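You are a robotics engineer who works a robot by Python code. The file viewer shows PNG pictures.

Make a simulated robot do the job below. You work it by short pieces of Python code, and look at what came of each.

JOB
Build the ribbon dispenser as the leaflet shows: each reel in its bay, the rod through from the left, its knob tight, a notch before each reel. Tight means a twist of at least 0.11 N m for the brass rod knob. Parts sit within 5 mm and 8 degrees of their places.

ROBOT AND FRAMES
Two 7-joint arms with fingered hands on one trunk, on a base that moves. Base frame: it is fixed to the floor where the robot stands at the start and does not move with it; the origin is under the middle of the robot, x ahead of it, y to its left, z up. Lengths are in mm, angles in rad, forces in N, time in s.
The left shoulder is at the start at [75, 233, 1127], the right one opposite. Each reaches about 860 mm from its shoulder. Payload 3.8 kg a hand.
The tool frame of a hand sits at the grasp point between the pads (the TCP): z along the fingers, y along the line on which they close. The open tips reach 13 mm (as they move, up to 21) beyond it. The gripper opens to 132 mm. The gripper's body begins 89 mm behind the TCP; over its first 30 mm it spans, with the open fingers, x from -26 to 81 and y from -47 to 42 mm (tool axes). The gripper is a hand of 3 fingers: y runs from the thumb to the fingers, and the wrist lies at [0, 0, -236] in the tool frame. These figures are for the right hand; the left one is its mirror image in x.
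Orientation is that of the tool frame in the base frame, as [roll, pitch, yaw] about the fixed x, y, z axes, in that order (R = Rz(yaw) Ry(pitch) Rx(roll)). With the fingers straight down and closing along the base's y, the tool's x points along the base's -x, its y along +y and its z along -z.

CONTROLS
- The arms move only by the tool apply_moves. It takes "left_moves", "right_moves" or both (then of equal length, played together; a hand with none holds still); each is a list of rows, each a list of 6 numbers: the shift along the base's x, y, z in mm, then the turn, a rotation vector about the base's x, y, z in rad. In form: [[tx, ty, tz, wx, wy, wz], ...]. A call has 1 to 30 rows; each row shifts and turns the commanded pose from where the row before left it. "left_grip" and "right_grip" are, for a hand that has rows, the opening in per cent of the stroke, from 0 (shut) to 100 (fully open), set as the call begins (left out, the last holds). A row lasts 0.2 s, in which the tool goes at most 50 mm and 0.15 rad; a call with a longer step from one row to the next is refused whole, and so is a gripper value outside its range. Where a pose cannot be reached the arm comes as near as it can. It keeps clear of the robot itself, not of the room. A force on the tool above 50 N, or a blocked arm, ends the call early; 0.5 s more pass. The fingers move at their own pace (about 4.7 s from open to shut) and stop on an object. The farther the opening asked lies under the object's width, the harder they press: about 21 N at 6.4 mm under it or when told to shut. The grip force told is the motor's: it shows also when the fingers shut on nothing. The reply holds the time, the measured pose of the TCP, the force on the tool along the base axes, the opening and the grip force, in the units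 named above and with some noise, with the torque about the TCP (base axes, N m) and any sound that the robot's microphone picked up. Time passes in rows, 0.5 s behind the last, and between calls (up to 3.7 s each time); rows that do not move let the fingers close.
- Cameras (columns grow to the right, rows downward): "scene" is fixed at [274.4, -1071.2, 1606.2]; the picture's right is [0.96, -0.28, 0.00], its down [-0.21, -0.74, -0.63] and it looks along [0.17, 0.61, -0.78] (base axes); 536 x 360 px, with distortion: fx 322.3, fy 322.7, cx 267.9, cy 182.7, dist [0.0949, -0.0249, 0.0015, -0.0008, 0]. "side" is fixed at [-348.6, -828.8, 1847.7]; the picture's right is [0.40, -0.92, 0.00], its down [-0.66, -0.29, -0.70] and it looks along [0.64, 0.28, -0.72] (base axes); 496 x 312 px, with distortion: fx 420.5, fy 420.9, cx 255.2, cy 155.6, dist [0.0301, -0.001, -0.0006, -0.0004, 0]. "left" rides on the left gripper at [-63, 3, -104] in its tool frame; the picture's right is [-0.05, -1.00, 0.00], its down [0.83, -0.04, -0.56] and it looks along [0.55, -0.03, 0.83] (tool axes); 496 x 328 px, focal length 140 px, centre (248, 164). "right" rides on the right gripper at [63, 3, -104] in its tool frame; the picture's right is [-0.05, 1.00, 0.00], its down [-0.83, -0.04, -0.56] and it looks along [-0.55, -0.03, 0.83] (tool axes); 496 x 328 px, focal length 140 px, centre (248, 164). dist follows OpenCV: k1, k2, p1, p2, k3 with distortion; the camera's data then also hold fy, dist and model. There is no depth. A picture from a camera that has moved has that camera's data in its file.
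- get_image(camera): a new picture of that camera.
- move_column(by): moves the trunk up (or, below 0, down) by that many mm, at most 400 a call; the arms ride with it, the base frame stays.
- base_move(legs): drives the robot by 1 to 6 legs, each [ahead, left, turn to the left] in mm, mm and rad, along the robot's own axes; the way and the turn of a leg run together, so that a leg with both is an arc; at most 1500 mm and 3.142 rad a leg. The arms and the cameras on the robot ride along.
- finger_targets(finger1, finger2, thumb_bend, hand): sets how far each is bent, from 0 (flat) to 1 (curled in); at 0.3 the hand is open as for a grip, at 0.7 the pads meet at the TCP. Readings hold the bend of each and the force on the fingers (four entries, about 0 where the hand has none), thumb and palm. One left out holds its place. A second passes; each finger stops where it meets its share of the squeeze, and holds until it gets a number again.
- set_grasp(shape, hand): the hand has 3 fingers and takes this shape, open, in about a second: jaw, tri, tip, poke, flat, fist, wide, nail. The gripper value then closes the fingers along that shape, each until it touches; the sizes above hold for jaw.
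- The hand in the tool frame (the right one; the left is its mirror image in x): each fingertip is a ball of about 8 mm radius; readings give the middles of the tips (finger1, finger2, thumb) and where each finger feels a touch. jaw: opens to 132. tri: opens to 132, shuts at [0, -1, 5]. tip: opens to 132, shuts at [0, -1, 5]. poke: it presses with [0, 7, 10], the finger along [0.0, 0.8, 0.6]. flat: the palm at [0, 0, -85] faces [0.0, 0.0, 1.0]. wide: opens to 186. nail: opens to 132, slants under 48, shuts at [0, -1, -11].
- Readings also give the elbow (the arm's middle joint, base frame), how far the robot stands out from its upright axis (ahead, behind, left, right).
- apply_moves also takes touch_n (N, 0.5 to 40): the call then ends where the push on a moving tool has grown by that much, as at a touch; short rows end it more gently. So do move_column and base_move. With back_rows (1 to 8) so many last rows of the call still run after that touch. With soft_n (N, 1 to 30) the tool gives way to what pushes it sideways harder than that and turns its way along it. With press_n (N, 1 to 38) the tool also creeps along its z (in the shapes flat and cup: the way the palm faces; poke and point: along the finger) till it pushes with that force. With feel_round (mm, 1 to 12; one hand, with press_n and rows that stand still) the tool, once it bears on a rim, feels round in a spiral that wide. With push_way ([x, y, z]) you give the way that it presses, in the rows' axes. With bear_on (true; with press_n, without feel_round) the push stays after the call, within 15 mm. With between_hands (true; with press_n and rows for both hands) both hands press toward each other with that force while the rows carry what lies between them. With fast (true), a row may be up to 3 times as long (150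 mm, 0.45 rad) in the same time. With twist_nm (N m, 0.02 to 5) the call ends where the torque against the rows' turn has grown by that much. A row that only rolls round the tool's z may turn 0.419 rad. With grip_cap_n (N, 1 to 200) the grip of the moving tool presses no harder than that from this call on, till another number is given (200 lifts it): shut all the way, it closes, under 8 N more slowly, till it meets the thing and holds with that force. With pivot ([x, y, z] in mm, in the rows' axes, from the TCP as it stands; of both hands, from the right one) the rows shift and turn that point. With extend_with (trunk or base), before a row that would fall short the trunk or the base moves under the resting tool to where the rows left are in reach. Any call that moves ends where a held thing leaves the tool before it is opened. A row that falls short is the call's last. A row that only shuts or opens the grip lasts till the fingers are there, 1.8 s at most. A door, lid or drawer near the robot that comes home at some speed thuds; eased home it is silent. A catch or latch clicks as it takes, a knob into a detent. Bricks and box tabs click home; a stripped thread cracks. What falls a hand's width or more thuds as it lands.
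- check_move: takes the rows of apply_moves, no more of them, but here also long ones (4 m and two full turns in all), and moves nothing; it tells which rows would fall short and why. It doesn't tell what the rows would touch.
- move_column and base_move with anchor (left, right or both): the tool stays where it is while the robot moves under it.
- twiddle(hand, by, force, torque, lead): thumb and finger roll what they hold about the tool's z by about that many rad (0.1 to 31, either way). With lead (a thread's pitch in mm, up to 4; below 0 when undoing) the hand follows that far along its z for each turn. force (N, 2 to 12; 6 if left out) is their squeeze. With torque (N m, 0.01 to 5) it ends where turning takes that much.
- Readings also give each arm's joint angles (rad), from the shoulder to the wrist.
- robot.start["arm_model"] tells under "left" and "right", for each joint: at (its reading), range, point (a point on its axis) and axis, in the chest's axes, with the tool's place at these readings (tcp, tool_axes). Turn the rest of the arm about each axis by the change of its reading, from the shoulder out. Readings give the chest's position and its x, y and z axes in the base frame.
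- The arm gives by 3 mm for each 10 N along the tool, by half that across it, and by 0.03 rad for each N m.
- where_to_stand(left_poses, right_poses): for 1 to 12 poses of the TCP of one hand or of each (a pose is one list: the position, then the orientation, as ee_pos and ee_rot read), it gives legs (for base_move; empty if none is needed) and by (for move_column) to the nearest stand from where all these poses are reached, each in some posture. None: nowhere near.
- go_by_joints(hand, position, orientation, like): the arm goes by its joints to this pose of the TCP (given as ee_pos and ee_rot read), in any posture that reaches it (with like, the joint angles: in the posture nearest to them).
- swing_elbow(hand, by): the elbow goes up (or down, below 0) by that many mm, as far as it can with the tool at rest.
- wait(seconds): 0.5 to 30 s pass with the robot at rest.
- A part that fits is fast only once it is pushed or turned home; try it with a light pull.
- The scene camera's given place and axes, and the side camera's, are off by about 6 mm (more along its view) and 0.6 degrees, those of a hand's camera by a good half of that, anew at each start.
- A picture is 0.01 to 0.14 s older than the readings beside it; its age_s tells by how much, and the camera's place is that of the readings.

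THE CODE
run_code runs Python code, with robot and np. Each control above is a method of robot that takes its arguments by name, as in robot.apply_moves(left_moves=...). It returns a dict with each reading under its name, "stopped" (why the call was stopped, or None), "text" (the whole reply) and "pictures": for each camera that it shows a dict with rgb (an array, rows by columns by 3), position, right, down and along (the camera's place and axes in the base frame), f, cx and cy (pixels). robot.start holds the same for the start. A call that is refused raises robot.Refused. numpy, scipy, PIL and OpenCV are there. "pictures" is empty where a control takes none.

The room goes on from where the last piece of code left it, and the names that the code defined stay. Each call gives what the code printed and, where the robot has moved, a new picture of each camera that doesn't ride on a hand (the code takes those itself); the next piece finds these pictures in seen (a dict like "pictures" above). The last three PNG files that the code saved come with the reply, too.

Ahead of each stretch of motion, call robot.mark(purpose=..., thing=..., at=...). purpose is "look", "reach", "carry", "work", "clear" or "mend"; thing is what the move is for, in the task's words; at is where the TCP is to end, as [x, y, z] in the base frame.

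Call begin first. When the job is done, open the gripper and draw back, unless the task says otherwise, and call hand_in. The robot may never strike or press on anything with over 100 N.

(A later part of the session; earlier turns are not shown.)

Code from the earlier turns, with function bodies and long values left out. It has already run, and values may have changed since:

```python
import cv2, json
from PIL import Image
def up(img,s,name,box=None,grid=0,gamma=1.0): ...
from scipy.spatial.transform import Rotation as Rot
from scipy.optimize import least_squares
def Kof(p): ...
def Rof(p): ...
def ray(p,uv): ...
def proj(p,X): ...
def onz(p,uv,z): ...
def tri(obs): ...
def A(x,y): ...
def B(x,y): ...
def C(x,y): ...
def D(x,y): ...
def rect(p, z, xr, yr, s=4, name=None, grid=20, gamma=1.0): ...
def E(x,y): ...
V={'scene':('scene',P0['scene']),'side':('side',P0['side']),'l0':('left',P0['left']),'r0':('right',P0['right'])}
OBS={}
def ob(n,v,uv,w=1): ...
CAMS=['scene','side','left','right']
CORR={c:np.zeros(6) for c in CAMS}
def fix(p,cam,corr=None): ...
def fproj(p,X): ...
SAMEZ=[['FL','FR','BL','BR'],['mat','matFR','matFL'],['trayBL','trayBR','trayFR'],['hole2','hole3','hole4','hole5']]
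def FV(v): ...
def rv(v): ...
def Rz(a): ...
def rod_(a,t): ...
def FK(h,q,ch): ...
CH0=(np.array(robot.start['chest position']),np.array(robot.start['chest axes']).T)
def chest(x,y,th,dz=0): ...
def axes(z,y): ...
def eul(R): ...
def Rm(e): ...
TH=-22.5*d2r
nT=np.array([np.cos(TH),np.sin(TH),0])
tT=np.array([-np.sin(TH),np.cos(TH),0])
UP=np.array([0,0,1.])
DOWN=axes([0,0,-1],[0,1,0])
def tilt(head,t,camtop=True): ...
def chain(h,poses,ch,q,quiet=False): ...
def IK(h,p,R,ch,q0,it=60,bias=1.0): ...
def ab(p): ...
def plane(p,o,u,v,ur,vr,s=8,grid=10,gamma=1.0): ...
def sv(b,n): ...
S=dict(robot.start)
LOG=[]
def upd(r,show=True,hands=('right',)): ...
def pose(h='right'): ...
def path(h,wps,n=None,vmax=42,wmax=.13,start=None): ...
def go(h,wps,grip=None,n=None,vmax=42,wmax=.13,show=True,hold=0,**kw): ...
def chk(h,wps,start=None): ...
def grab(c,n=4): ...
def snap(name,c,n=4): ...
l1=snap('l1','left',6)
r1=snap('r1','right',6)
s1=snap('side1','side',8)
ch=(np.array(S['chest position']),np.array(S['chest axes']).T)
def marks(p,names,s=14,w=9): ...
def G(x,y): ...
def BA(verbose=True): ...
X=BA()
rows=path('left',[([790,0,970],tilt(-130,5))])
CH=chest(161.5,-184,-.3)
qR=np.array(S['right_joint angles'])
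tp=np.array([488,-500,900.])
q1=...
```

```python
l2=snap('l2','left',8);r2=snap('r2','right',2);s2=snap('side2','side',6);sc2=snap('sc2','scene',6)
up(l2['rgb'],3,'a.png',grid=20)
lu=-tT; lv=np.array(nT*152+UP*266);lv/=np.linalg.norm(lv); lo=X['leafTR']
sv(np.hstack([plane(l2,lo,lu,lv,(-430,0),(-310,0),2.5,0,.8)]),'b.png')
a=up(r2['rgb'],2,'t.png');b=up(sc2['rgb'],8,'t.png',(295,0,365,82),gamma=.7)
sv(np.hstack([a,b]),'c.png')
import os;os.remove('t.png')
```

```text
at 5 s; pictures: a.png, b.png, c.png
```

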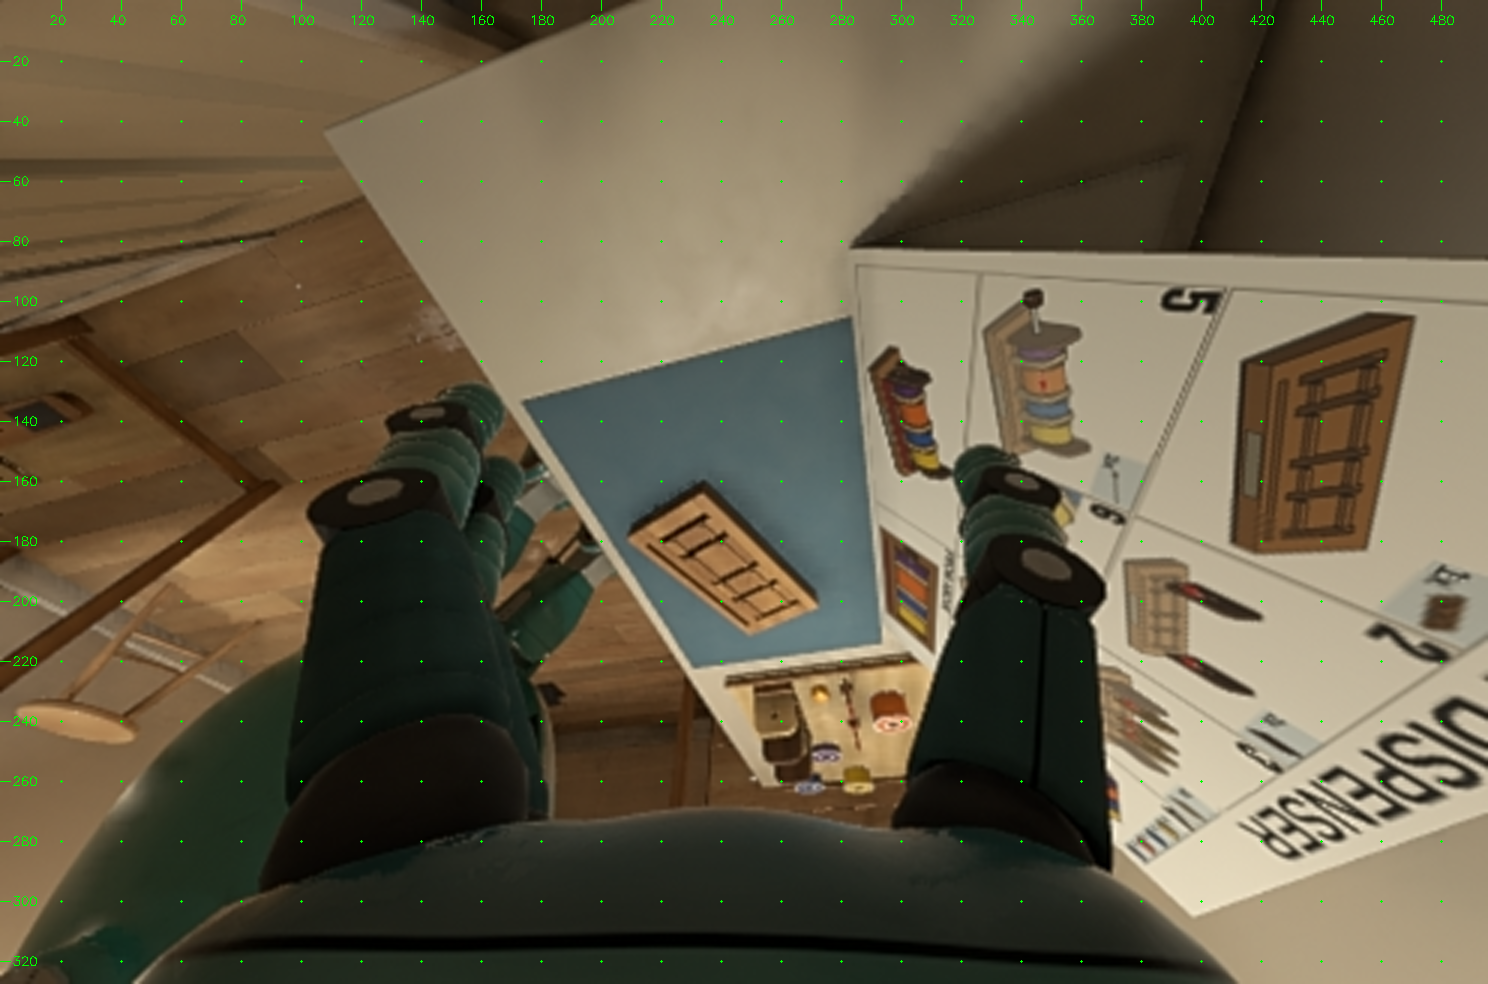

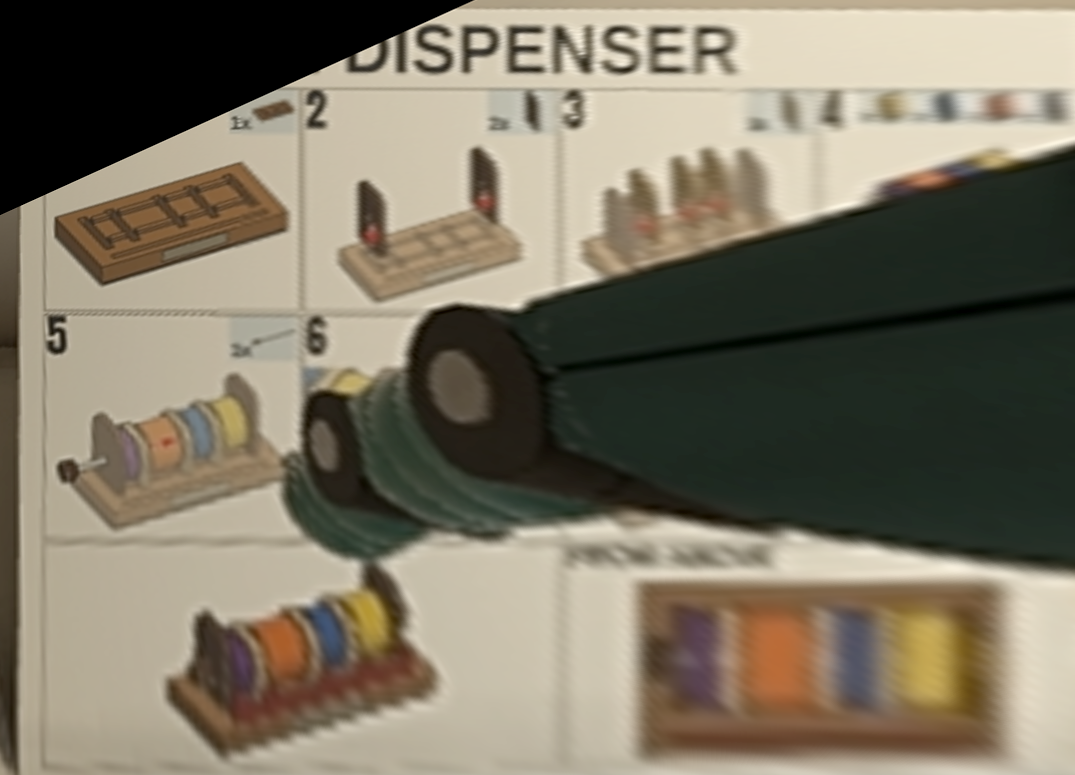

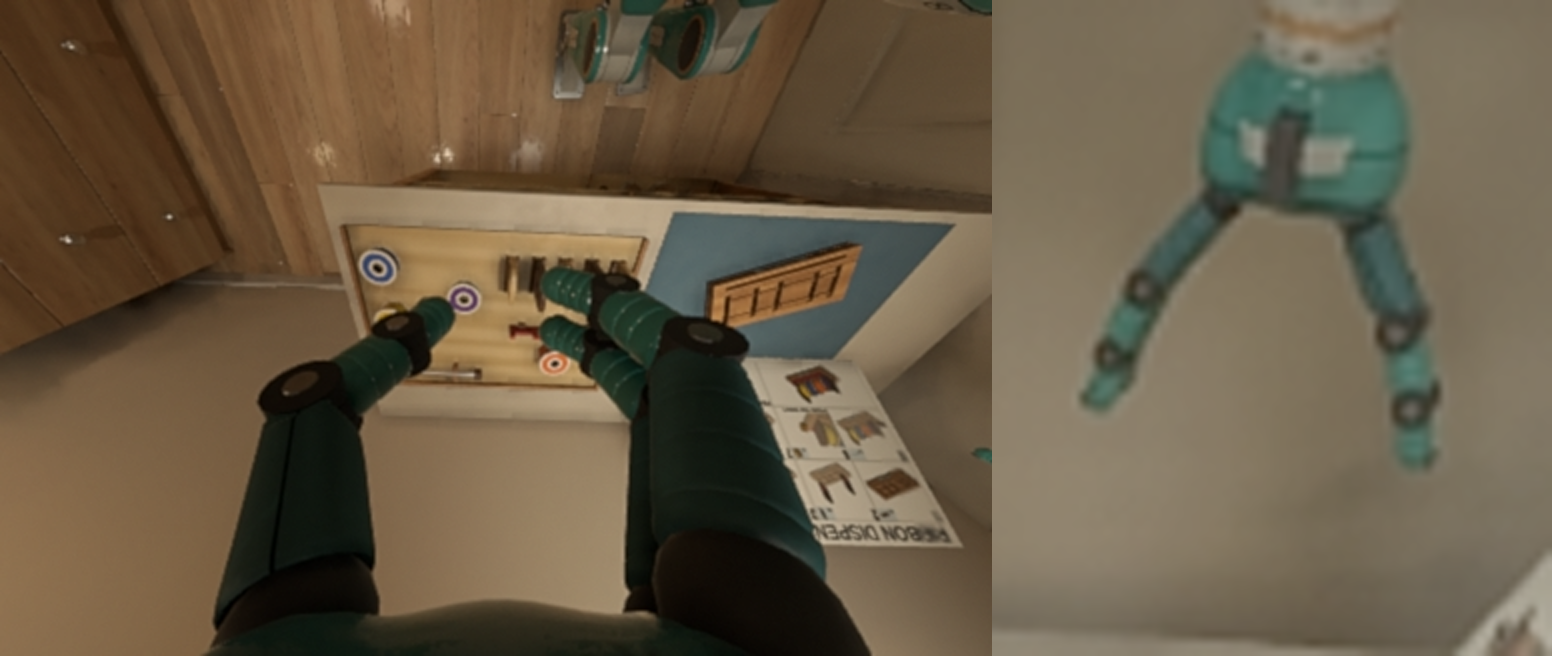

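```python
RP=Rz(TH+np.pi)@DOWN
tp=np.array([489.5,-498.5,890.])
q1,e,er,ps=IK('right',tp,RP,CH,[1.3,1.2,-.7,2.2,-1.7,1.6,-.3],80,1);print(q1,e,er,ps[3])
robot.mark(purpose='reach',thing='first dark end plate',at=[489.5,-498.5,840])
r=upd(robot.go_by_joints(hand='right',position=tp.tolist(),orientation=eul(RP).tolist(),like=q1.tolist()))
r3=snap('r3','right',6)
up(r3['rgb'],3,'a.png',grid=20,gamma=.8)
chk('right',[([488,-500,840],None),([488,-500,930],None),([627,-129,930],Rz(np.pi)@DOWN),([627,-129,845],None)])
```

```text
[ 1.42  1.24 -0.87  2.2  -1.58  1.69 -0.21] 6.252776074688882e-13 2.172870646296611e-16 [ 297.18 -724.68 1090.25]
t 8.9 stopped: None {}
  right [489.1, -499.1, 889.1] [3.135, -0.004, -0.395] F [-0.4, -1.1, 0.4] T [-0.02, -0.03, 0.01] w 35.2 g 0.0 
   ff [0.0, 0.0, 0.0, 0.0, 0.0, 0.1] tips [[11.7, 25.5, 5.3], [-12.1, 26.6, 4.9], [-0.1, -27.2, 3.7]] q [1.408, 1.225, -0.852, 2.194, -1.592, 1.71, -0.206] elb [297.9, -723.1, 1085.3]
every row is in reach
right fingertips at the last pose, as now bent (base frame): [[639.0, -154.0, 841.0], [615.0, -154.0, 841.0], [627.0, -101.0, 842.0]]
at 9 s; pictures: scene, side, a.png
```

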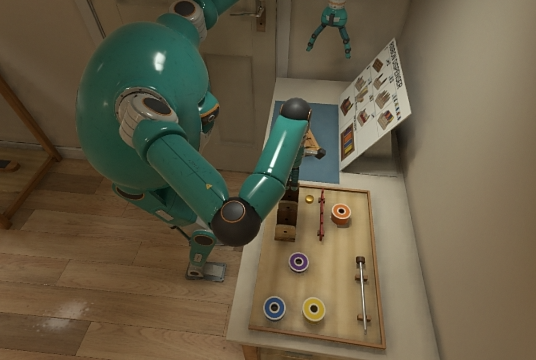

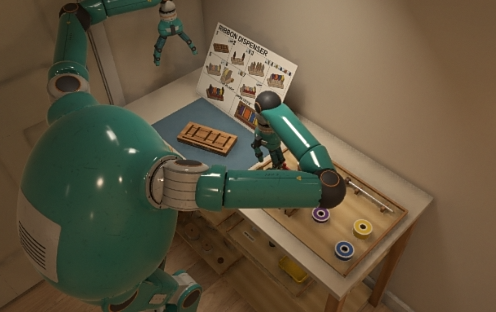

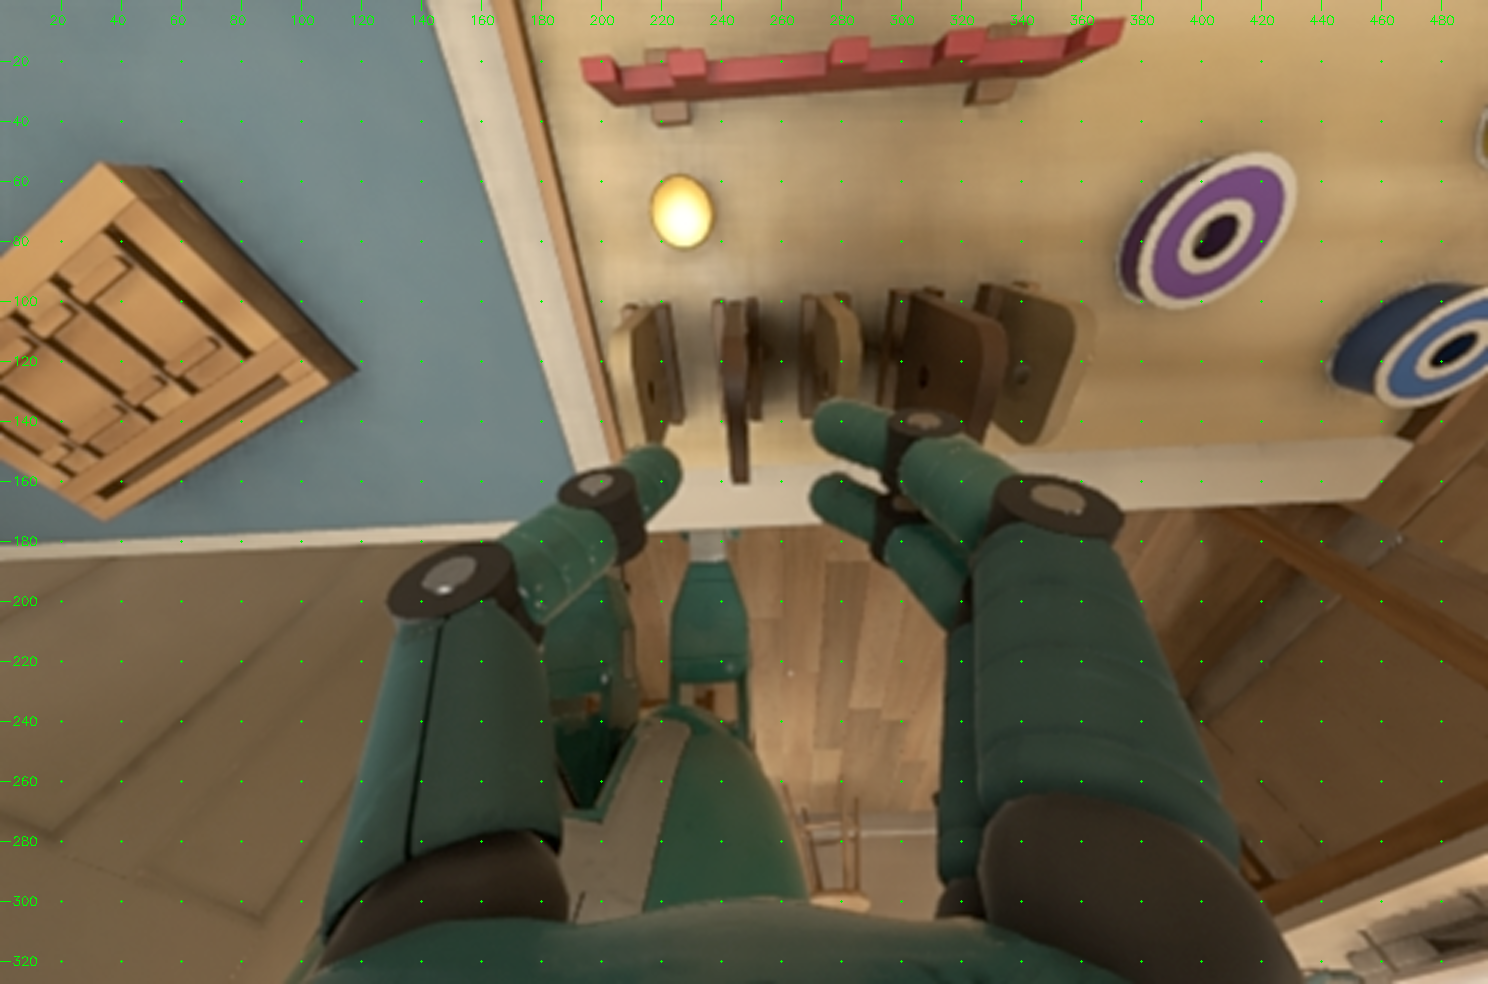

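```python
sv(np.vstack([marks(r3,['FL','FR','BR','purple','blue','matFR','tabFR','hole4','hole5','knob']),marks(l2,['FL','FR','BL','BR','matFL','matFR','mat','orange','leafTR','purple'])]),'a.png')
CAMT={'right':dict(position=np.array([63,3,-104.]),f=140.1,cx=248.,cy=164.),'left':dict(position=np.array([-63,3,-104.]),f=140.1,cx=248.,cy=164.)}
for h in CAMT:
    Rr=np.mean([Rm(e).T@Rof(V[v][1]) for v,e in ({'right':[('r0',robot.start['right_ee_rot']),('r1',[-3.139,0,2.842]),('r2',[-3.137,0,2.842]),('r3',S['right_ee_rot'])],'left':[('l0',robot.start['left_ee_rot']),('l1',[3.141,.001,2.843]),('l2',[-3.141,-0.089,-2.271])]}[h])],0)
    CAMT[h].update(right=Rr[:,0],down=Rr[:,1],along=Rr[:,2]);print(h,Rr.round(4).tolist())
def tcam(img,h='right'):
    q=fix(CAMT[h],h);q['rgb']=img;return q
def over(p,box,s,lines=(),circ=(),gamma=.8,grid=10):
    b=up(p['rgb'],s,'/tmp/t.png',box,grid,gamma)
    T=lambda uv:((uv-np.array(box[:2])+.5)*s*16).astype(np.int32)
    for L in lines: cv2.polylines(b,[T(fproj(p,np.array(L,float)))],False,(0,255,255),1,cv2.LINE_AA,4)
    for c,r in circ:
        c=np.array(c,float);d=c-p['position'];d/=np.linalg.norm(d);u=np.cross(d,[.3,1,.1]);u/=np.linalg.norm(u);v=np.cross(d,u);a=np.linspace(0,2*np.pi,40)[:,None]
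        cv2.polylines(b,[T(fproj(p,c+r*(np.cos(a)*u+np.sin(a)*v)))],False,(255,255,0),1,cv2.LINE_AA,4)
    return b
sv(over(tcam(r3['rgb']),(190,90,340,190),10,circ=[(t,8) for t in S['right_fingertips']]),'b.png')
```

```text
right [[-0.0513, -0.8302, -0.5551], [0.9987, -0.0425, -0.0289], [0.0004, -0.5559, 0.8313]]
left [[-0.052, 0.8303, 0.5549], [-0.9986, -0.0433, -0.0289], [0.0, -0.5556, 0.8314]]
at 9 s; pictures: a.png, t.png, b.png
```

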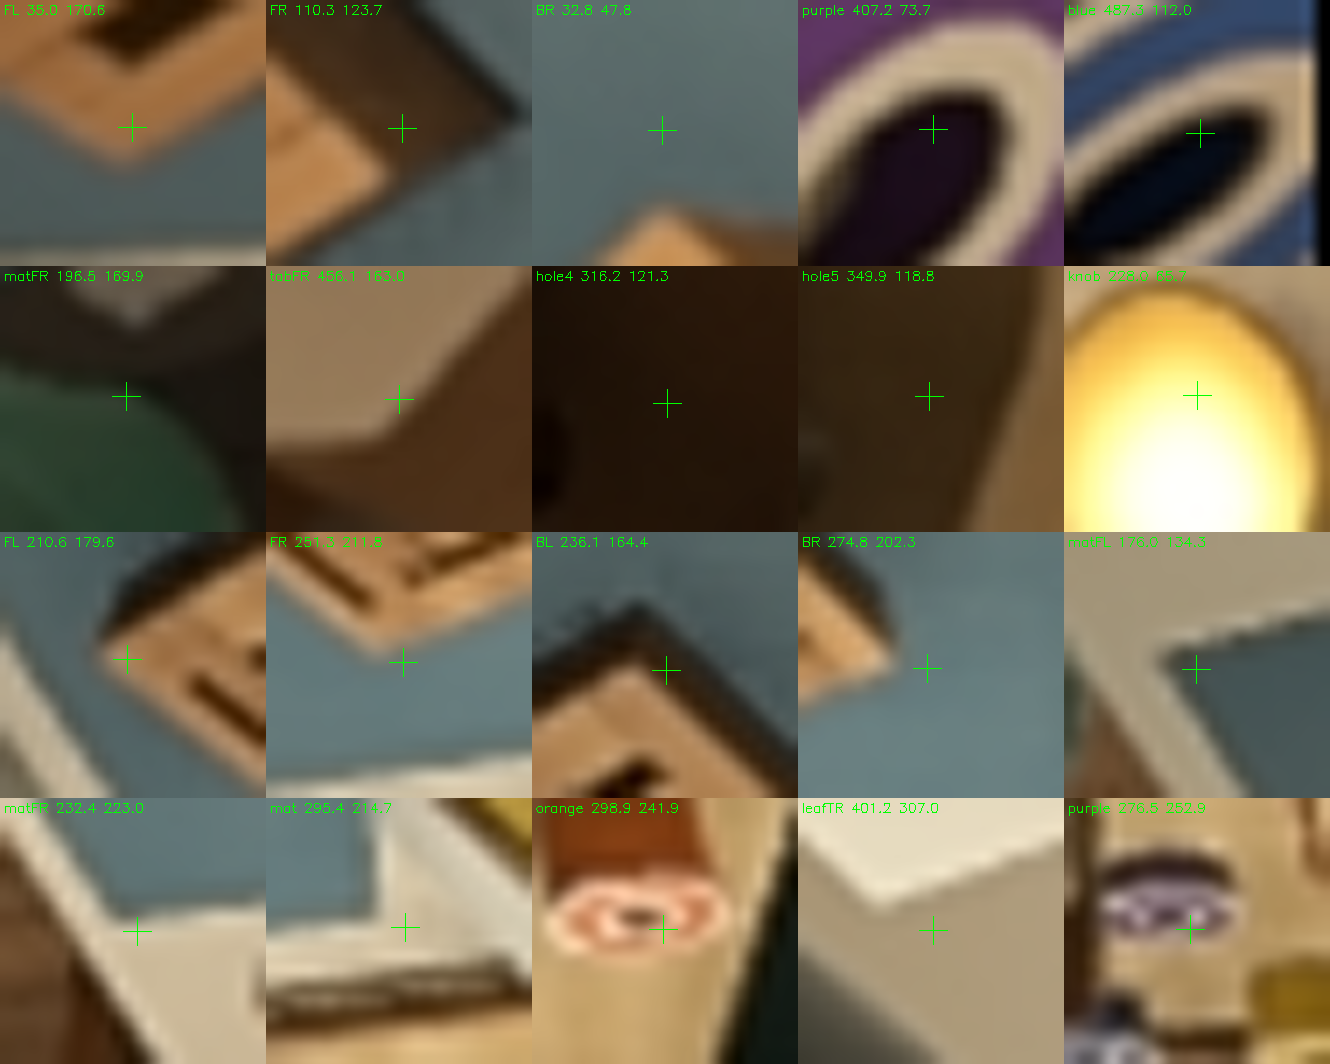

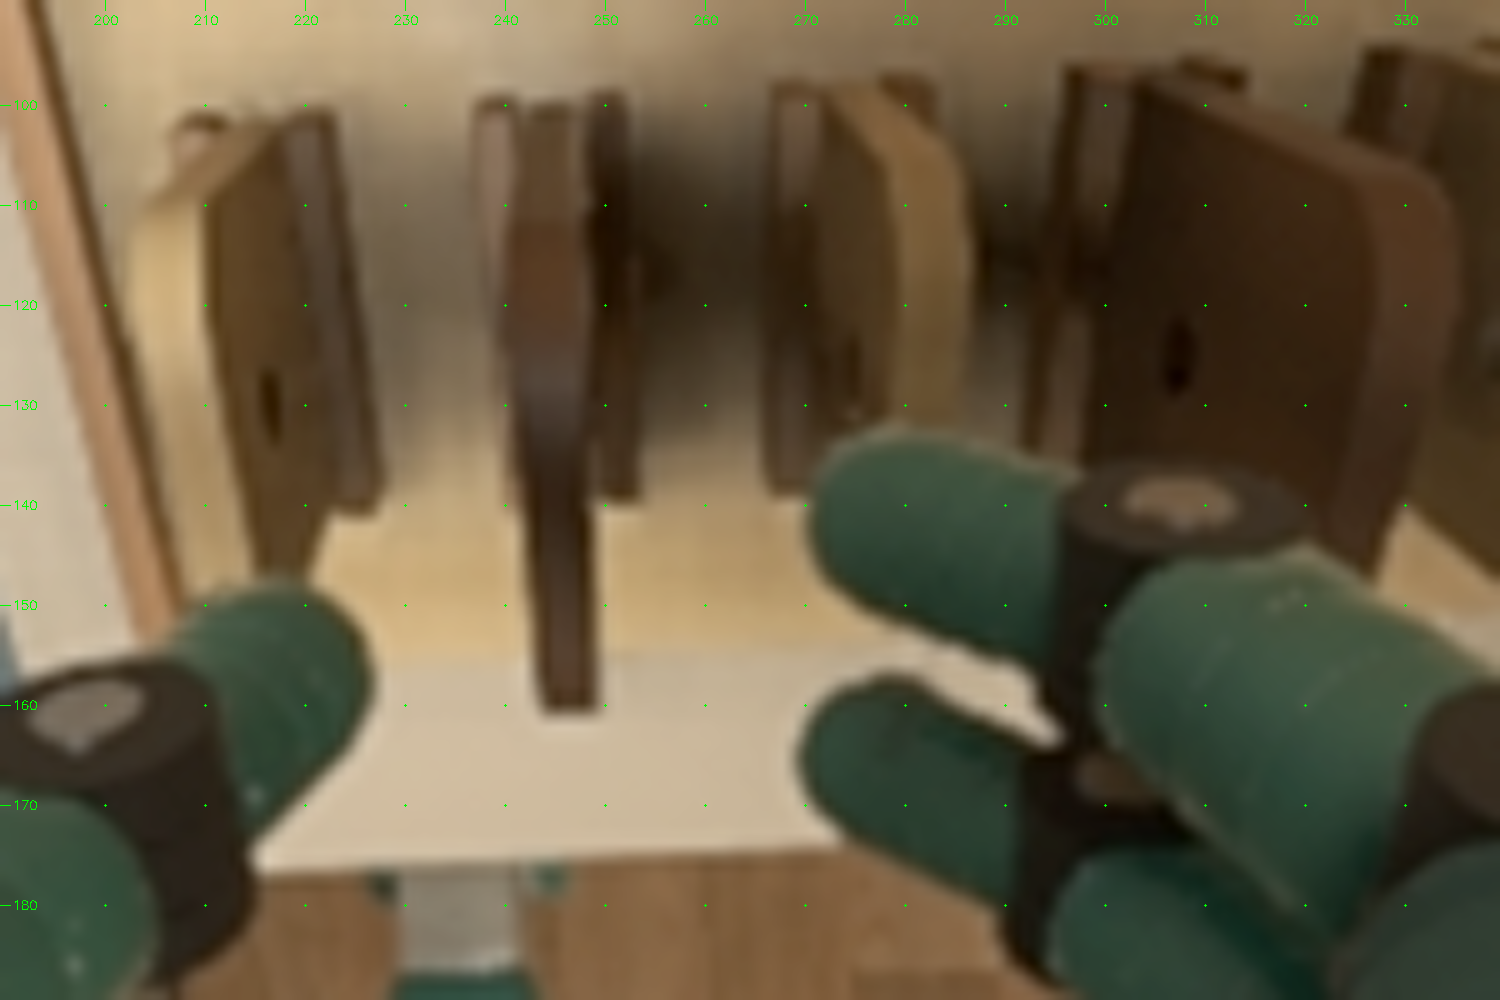

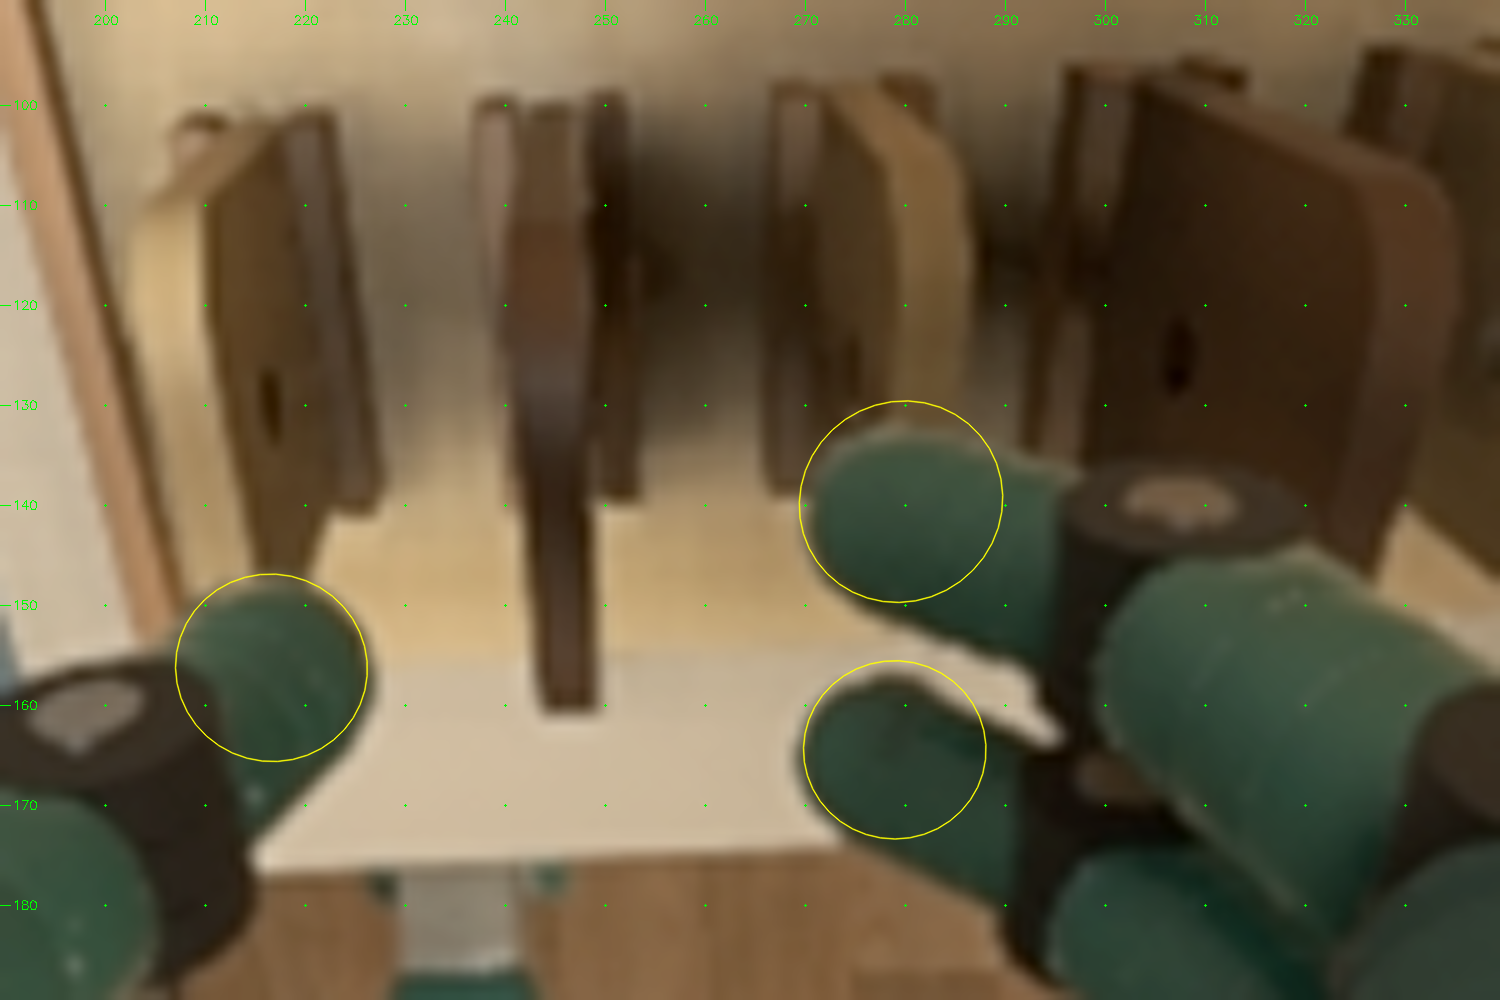

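```python
def up(img,s,name=None,box=None,grid=0,gamma=1.0):
    if box is None: box=(0,0,img.shape[1],img.shape[0])
    a=img[box[1]:box[3],box[0]:box[2]]
    if gamma!=1: a=(255*(a/255.)**gamma).astype(np.uint8)
    b=cv2.resize(a,None,fx=s,fy=s,interpolation=cv2.INTER_CUBIC)
    if grid:
        for x in range((box[0]//grid+1)*grid,box[2],grid):
            Xp=int((x-box[0]+.5)*s); cv2.putText(b,str(x),(Xp-12,14),0,0.42,(0,255,0),1)
            for y in range((box[1]//grid+1)*grid,box[3],grid): cv2.circle(b,(Xp,int((y-box[1]+.5)*s)),1,(0,255,0),-1)
        for y in range((box[1]//grid+1)*grid,box[3],grid):
            cv2.putText(b,str(y),(2,int((y-box[1]+.5)*s)+4),0,0.42,(0,255,0),1)
    if name and not name.startswith('/tmp'): Image.fromarray(b).save(name)
    return b
for n,uv in {'FL':(34.4,173.4),'FR':(109.5,127.4),'BR':(32.8,53.3),'purple':(404.9,78.0),'blue':(485.3,115.4),'tabFR':(454.8,165.8),'knob':(226.7,70.1)}.items(): ob(n,'r3',uv)
for n,uv in {'FL':(208.4,179.2),'FR':(249.3,211.7),'BL':(233.8,163.9),'BR':(272.8,201.9),'matFL':(173.2,133.5),'matFR':(230.8,222.3),'mat':(293.4,214.1),'orange':(297.1,241.0),'leafTR':(397.3,305.5),'purple':(274.8,251.9)}.items(): ob(n,'l2',uv)
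TIPS=[('right',S['right_fingertips'][0],(280.0,142.2)),('right',S['right_fingertips'][1],(278.2,165.7)),('right',S['right_fingertips'][2],(217.4,157.3))]
DV={}
def BA(verbose=True):
    names=[n for n in OBS if len(OBS[n])>1]
    hv=[v for v in V if V[v][0] in('left','right') and any(v in OBS[n] for n in names)]
    X0=[tri([(FV(v),uv) for v,(uv,w) in OBS[n].items()])[0] for n in names]
    sc_=np.array([1,1,1,500,500,500.])
    x0=np.concatenate([CORR[c]*sc_ for c in CAMS]+[np.zeros(6*len(hv))]+X0);k0=24+6*len(hv)
    def un(x):
        co={c:x[6*i:6*i+6]/sc_ for i,c in enumerate(CAMS)};dv=dict(zip(hv,x[24:k0].reshape(-1,6)/sc_))
        return co,dv,dict(zip(names,x[k0:].reshape(-1,3))),{v:fix(V[v][1],V[v][0],co[V[v][0]]+dv.get(v,0)) for v in hv+['scene','side']}
    byv={v:[n for n in names if v in OBS[n]] for v in hv+['scene','side']}
    UV={v:np.array([OBS[n][v][0] for n in ns]) for v,ns in byv.items()}
    def f(x):
        co,dv,X,F=un(x);r=[]
        for v,ns in byv.items(): r.append(((fproj(F[v],np.array([X[n] for n in ns]))-UV[v])/.3).ravel())
        for c in CAMS: r.append(co[c]/((1.2 if c in('scene','side') else .6)*np.array([4,4,7,.007,.007,.007])))
        for v in hv: r.append(dv[v]/[1,1,1,.001,.001,.001])
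        for g in SAMEZ:
            z=np.array([X[n][2] for n in g if n in X]); r.append((z-z.mean())/.3)
        r.append([(X['tabFR'][2]+2-X['mat'][2])/1.5])
        for h,t,uv in TIPS: r.append((fproj(fix(CAMT[h],h,co[h]),np.array(t))-uv)/.6)
        return np.concatenate(r)
    s=least_squares(f,x0,loss='soft_l1',f_scale=2); co,dv,X,F=un(s.x); CORR.update(co);DV.update(dv)
    print('cost',s.cost)
    if verbose:
        for c in CAMS: print(c,co[c][:3],np.degrees(co[c][3:]))
        for v in hv: print(v,dv[v][:3])
        for n in names: print(n,X[n].round(1),'maxres %.1f'%max(np.abs(fproj(F[v],X[n])-uv).max() for v,(uv,w) in OBS[n].items()))
    return X
def FV(v): return fix(V[v][1],V[v][0],CORR[V[v][0]]+DV.get(v,0))
X=BA()
_fix=fix
def fix(p,cam,corr=None):
    q=_fix(p,cam,corr)
    q['cx']=p['cx']-PPO;q['cy']=p['cy']-PPO
    return q
PPO=.5
X=BA()
```

```text
cost 47.0646794873049
scene [-2.2  -4.11  7.3 ] [ 0.28 -0.93 -0.46]
side [ 2.22 -1.77 -0.3 ] [ 0.05 -0.21 -0.25]
left [ 2.16  2.55 -0.69] [-0.12  0.32 -0.29]
right [-0.32 -0.66  4.91] [ 0.07  0.03 -0.13]
l0 [-0.08 -0.22 -0.37]
r0 [1.   0.19 0.1 ]
l1 [-0.27  0.35  0.37]
r1 [-0.18  0.29 -0.37]
l2 [ 0.73  0.27 -0.04]
r3 [ 1.12 -0.22  0.94]
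orange [ 621.  -588.6  805.8] maxres 0.1
purple [ 452.4 -698.7  784.1] maxres 0.3
blue [ 355.  -800.3  789.9] maxres 0.2
yellow [ 445.6 -830.1  798.4] maxres 0.1
knob [ 555.4 -501.9  775.5] maxres 0.4
rodhead [ 614.5 -738.3  787.3] maxres 0.0
trayBL [ 749.5 -523.   775.4] maxres 0.3
trayBR [ 576.8 -943.7  775.4] maxres 0.1
trayFR [ 284.  -822.4  775.3] maxres 0.9
mat [ 677.5 -457.6  761.4] maxres 0.5
hole5 [ 439.1 -616.4  811.7] maxres 0.3
hole4 [ 454.2 -577.5  811.6] maxres 0.1
hole3 [ 467.6 -538.   811.6] maxres 0.3
hole2 [ 486.1 -500.2  811.6] maxres 0.1
barL [ 598.4 -496.5  807.3] maxres 0.1
FL [ 570.1 -107.2  783.3] maxres 0.5
BL [ 665.2 -107.6  783.3] maxres 0.6
BR [ 664.6 -310.4  783.3] maxres 0.4
FR [ 568.7 -309.5  783.3] maxres 0.8
matFR [ 434.6 -357.8  761.5] maxres 0.3
matFL [596.1  38.5 761.5] maxres 0.4
leafTR [ 837.8 -466.4 1026.3] maxres 0.3
leafTL [1000.5  -73.5 1021.3] maxres 0.1
tabFR [ 226.  -827.9  759.7] maxres 0.3
cost 44.435212203866996
scene [-2.71 -4.99  7.39] [ 0.37 -0.98 -0.44]
side [ 2.17 -1.68  0.71] [ 0.15 -0.29 -0.23]
left [ 1.21  2.02 -1.41] [-0.05  0.27 -0.27]
right [-0.82 -0.94  4.68] [ 0.14  0.   -0.1 ]
l0 [-0.06 -0.19 -0.39]
r0 [0.4  0.09 0.47]
l1 [-0.49  0.38  0.43]
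r1 [-0.46  0.06 -0.52]
l2 [ 0.81  0.14 -0.11]
r3 [0.63 0.01 0.58]
orange [ 621.3 -588.1  806.7] maxres 0.1
purple [ 452.6 -698.   785.1] maxres 0.2
blue [ 355.1 -799.5  790.8] maxres 0.2
yellow [ 445.7 -829.2  799.3] maxres 0.1
knob [ 555.7 -501.5  776.3] maxres 0.3
rodhead [ 614.4 -737.6  788.3] maxres 0.0
trayBL [ 749.5 -522.5  776.4] maxres 0.2
trayBR [ 576.6 -942.6  776.4] maxres 0.1
trayFR [ 284.1 -821.6  776.4] maxres 0.8
mat [ 677.9 -457.2  762.4] maxres 0.4
hole5 [ 439.3 -616.   812.6] maxres 0.3
hole4 [ 454.4 -577.1  812.6] maxres 0.1
hole3 [ 467.8 -537.6  812.5] maxres 0.3
hole2 [ 486.2 -499.9  812.5] maxres 0.1
barL [ 598.5 -496.1  808.2] maxres 0.1
FL [ 570.5 -107.   784.1] maxres 0.5
BL [ 665.8 -107.3  784.1] maxres 0.5
BR [ 665.  -310.1  784.2] maxres 0.4
FR [ 568.9 -309.3  784.2] maxres 0.7
matFR [ 434.8 -357.6  762.5] maxres 0.4
matFL [596.6  38.7 762.4] maxres 0.3
leafTR [ 837.7 -466.1 1026.6] maxres 0.3
leafTL [1001.   -73.3 1022.1] maxres 0.1
tabFR [ 226.1 -827.1  760.8] maxres 0.3
at 9 s; pictures: none, as the robot has not moved
```

```python
r3=FV('r3')
def W(a,b,z): return nT*(a+525)+tT*b+UP*z
def ab(p): return np.array([nT@p-525,tT@p,p[2]]).round(1)
def plate_lines(c,u,n,w,hh,th,r=14,up_=UP):
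    a=np.linspace(0,np.pi/2,7)
    pr=[(-w/2,0),(w/2,0)]+[(w/2-r+r*np.cos(t),hh-r+r*np.sin(t)) for t in a]+[(-w/2+r-r*np.sin(t),hh-r+r*np.cos(t)) for t in a]+[(-w/2,0)]
    return [[c+u*x+up_*z+n*s*th/2 for x,z in pr] for s in(-1,1)]
for uv in [(216.4,130),(274.7,126.8),(307.4,125),(340.5,124)]:
    print(ab(onz(r3,uv,812.5)),ab(onz(r3,uv,810)))
print([ab(X['hole%d'%i]) for i in(2,3,4,5)])
sv(plane(r3,W(0,0,778),-tT,nT,(210,430),(70,240),6,10,.7),'a.png')
L=[]
for i,b in enumerate([-231.5,-273.5,-315.5,-357.5,-399.5]): L+=plate_lines(W(114.5,b,766),nT,tT,56,88 if i%2 else 70,7)
sv(over(r3,(190,85,370,170),8,L,gamma=.6),'b.png')
sv(plane(r3,[0,0,784.2],[0,-1,0],[1,0,0],(95,325),(555,680),6,10,.9),'c.png')
```

```text
[ 116.3 -232.9  812.5] [ 115.4 -232.3  810. ]
[ 116.5 -308.3  812.5] [ 115.6 -308.8  810. ]
[ 116.5 -349.8  812.5] [ 115.7 -350.9  810. ]
[ 115.6 -391.7  812.5] [ 114.7 -393.3  810. ]
[array([ 115.5, -275.7,  812.5]), array([ 113. , -317.6,  812.5]), array([ 115.6, -359.3,  812.6]), array([ 116.5, -401. ,  812.6])]
at 9 s; pictures: a.png, b.png, c.png
```

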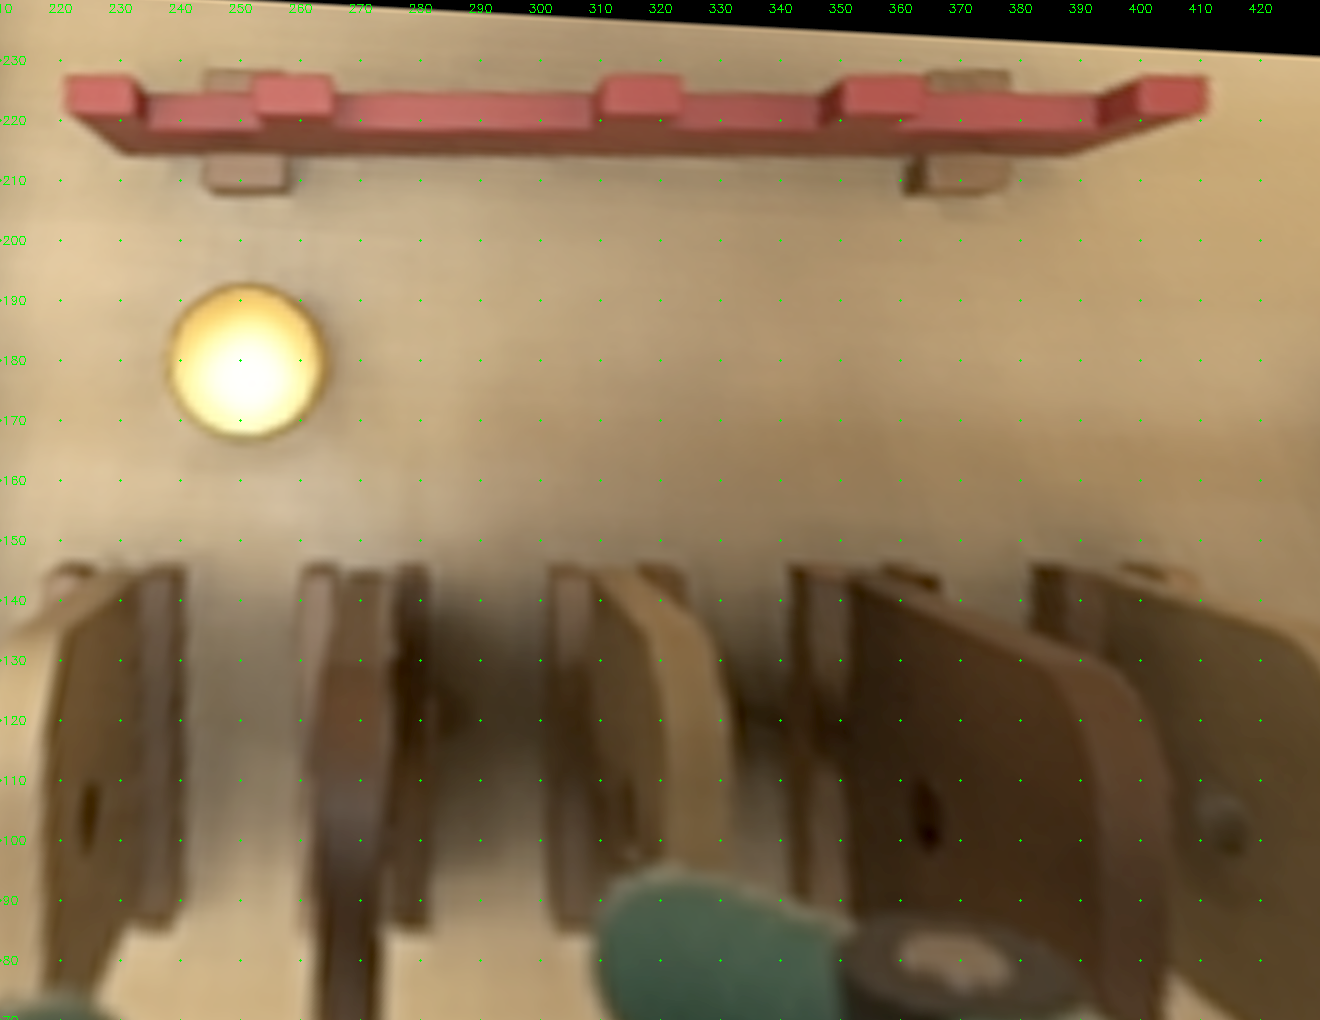

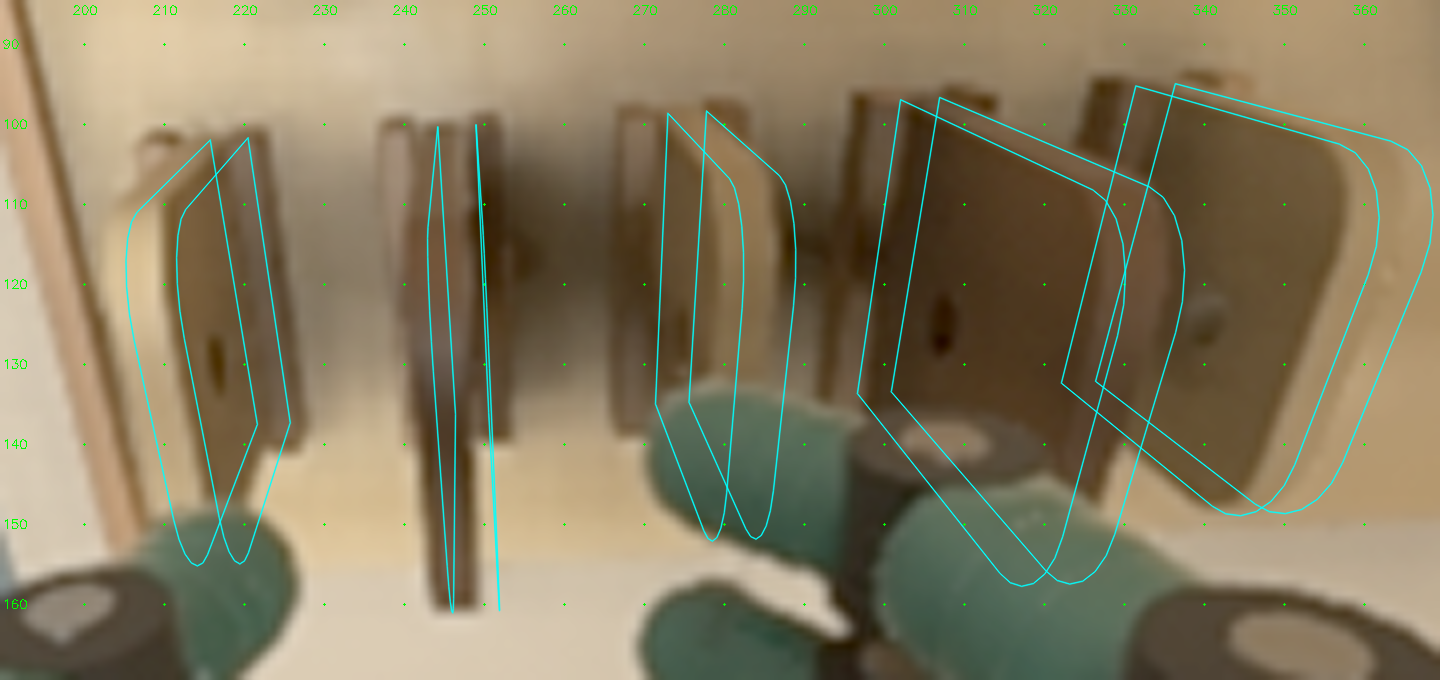

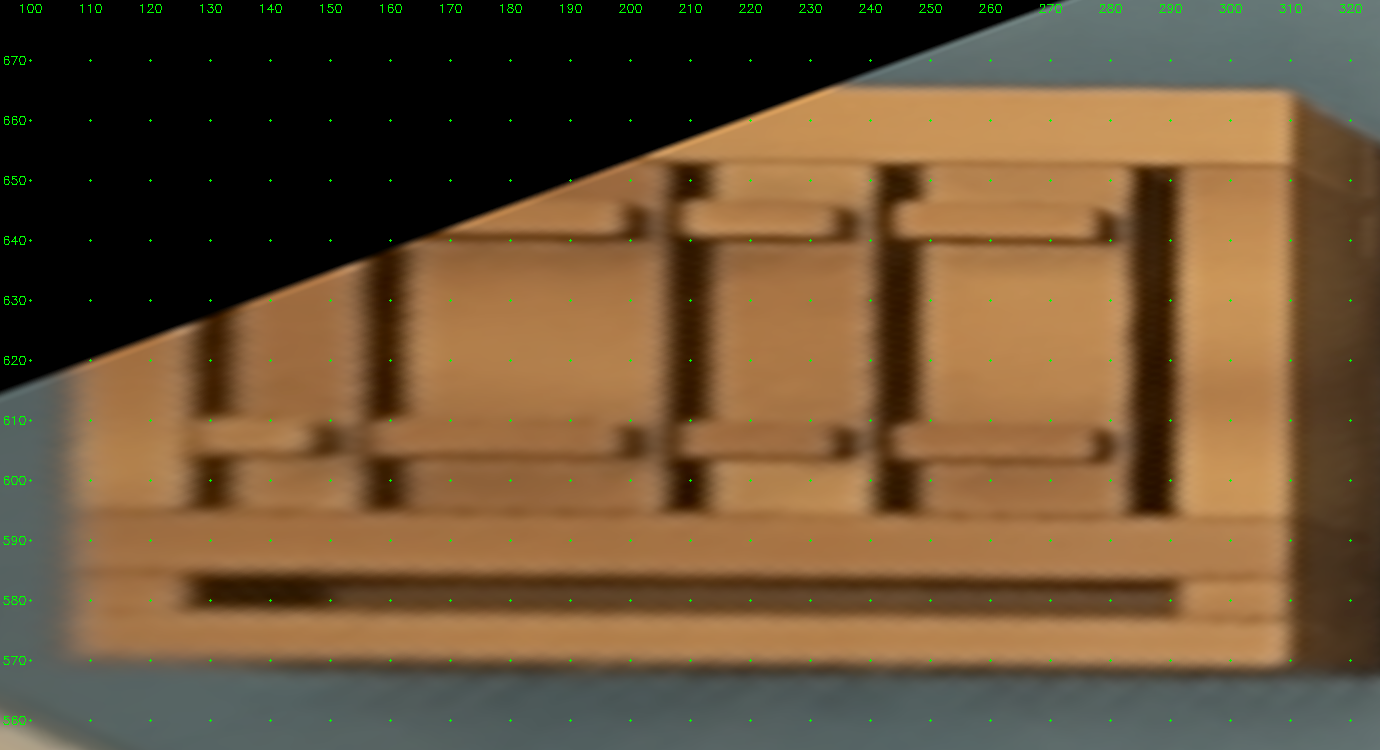

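```python
REC=[]
CMD={'right':(tp.copy(),RP.copy()),'left':(np.array([790,0,970.]),tilt(-130,5))}
def mpose(h='right'): return np.array(S[h+'_ee_pos'],float),Rm(S[h+'_ee_rot'])
def pose(h='right'): return CMD[h][0].copy(),CMD[h][1].copy()
CH=(np.array([187.5,-193.5,1112.]),np.array(S['chest axes']).T)
def fk(h='right'): return FK(h,S[h+'_joint angles'],(CH[0],np.array(S['chest axes']).T))[:2]
def upd(r,show=True,hands=('right',)):
    S.update({k:v for k,v in r.items() if k!='pictures'}); LOG.append(r['text']); REC.append({k:v for k,v in r.items() if k not in('pictures','text')})
    if show:
        known=set(robot.start.keys())
        print('t',r.get('time'),'stopped:',r['stopped'],{k:v for k,v in r.items() if k not in known and 'joints allow' not in k},'chest',S['chest position'])
        for h in hands:
            print(' ',h,S[h+'_ee_pos'],'fk',fk(h)[0].round(1),S[h+'_ee_rot'],'F',S[h+'_wrist_force'],'T',S[h+'_wrist_torque'],'w',S[h+'_width'],'g',S[h+'_grasp_force'],'\n   ff',S[h+'_finger forces'],'tips',S[h+'_fingertips'],'q',S[h+'_joint angles'],'elb',S[h+'_elbow'])
    return r
def go(h,wps,grip=None,n=None,vmax=42,wmax=.13,show=True,hold=0,**kw):
    rows=path(h,wps,n,vmax,wmax)+[[0]*6]*hold
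    return play(h,rows,grip,show,**kw)
def adv(h,rows):
    p,R=pose(h)
    for w in rows: p=p+np.array(w[:3]);R=rv(w[3:])@R
    CMD[h]=(p,R)
def play(h,rows,grip=None,show=True,**kw):
    for i in range(0,len(rows),30):
        a={h+'_moves':rows[i:i+30]}
        if grip is not None and i==0: a[h+'_grip']=grip
        p0,R0=pose(h);f0=fk(h)
        r=upd(robot.apply_moves(**a,**kw),show,(h,))
        if r['stopped'] or any(k in kw for k in('press_n','soft_n')):
            f1=fk(h);CMD[h]=(p0+f1[0]-f0[0],Rot.from_matrix(f1[1]@f0[1].T@R0).as_matrix());print('   cmd est',CMD[h][0])
        else: adv(h,rows[i:i+30])
        if r['stopped']: break
    return r
def grip(h,g,n=1,**kw): return play(h,[[0]*6]*n,g,**kw)
PB=[-229.3,-270.9,-312.5,-354.1,-395.7]
g=W(115.3,PB[1]-.4,843);print(g)
robot.mark(purpose='reach',thing='first dark end plate',at=g.tolist())
go('right',[(g+UP*20,RP),(g,RP)],grip=20,vmax=16)
grip('right',0)
r4=snap('r4','right',4)
sv(over(r4,(170,60,330,200),7,plate_lines(W(115.3,PB[1],766),nT,tT,56.5,88,7.7),gamma=.6),'a.png')
```

```text
[ 487.74 -495.68  843.  ]
t 10.3 stopped: None {} chest [186.9, -193.7, 1112.4]
  right [487.7, -495.7, 842.2] fk [ 488.3 -496.2  841.5] [3.135, -0.004, -0.397] F [-0.1, -0.1, -0.6] T [0.01, 0.01, 0.0] w 25.7 g 0.1 
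   ff [0.0, 0.0, 0.1, 0.0, 0.0, 0.0] tips [[12.0, 21.2, 5.0], [-12.8, 21.1, 4.2], [-0.2, -22.0, 3.7]] q [1.326, 1.19, -0.908, 2.19, -1.712, 1.648, -0.208] elb [296.1, -722.9, 1059.9]
t 11.6 stopped: None {'left_mean force': [0.25, 0.09, 0.1], 'right_mean force': [0.07, -0.12, 0.18], 'right_touch': [[11.1, 5.0, 4.9], [-12.3, 4.9, 5.6], [-0.7, -3.2, 4.1]]} chest [187.0, -193.8, 1112.4]
  right [487.7, -495.9, 842.2] fk [ 488.6 -495.8  841.4] [3.135, -0.004, -0.397] F [-1.4, 0.1, -0.5] T [0.05, -0.03, 0.01] w 3.9 g 20.7 
   ff [9.4, 9.3, 0.0, 0.0, 18.5, 0.0] tips [[11.1, 10.9, 5.9], [-11.6, 11.7, 5.4], [1.1, -8.7, 4.6]] q [1.326, 1.19, -0.908, 2.19, -1.712, 1.646, -0.208] elb [296.1, -722.9, 1059.9]
at 12 s; pictures: scene, side, a.png
```

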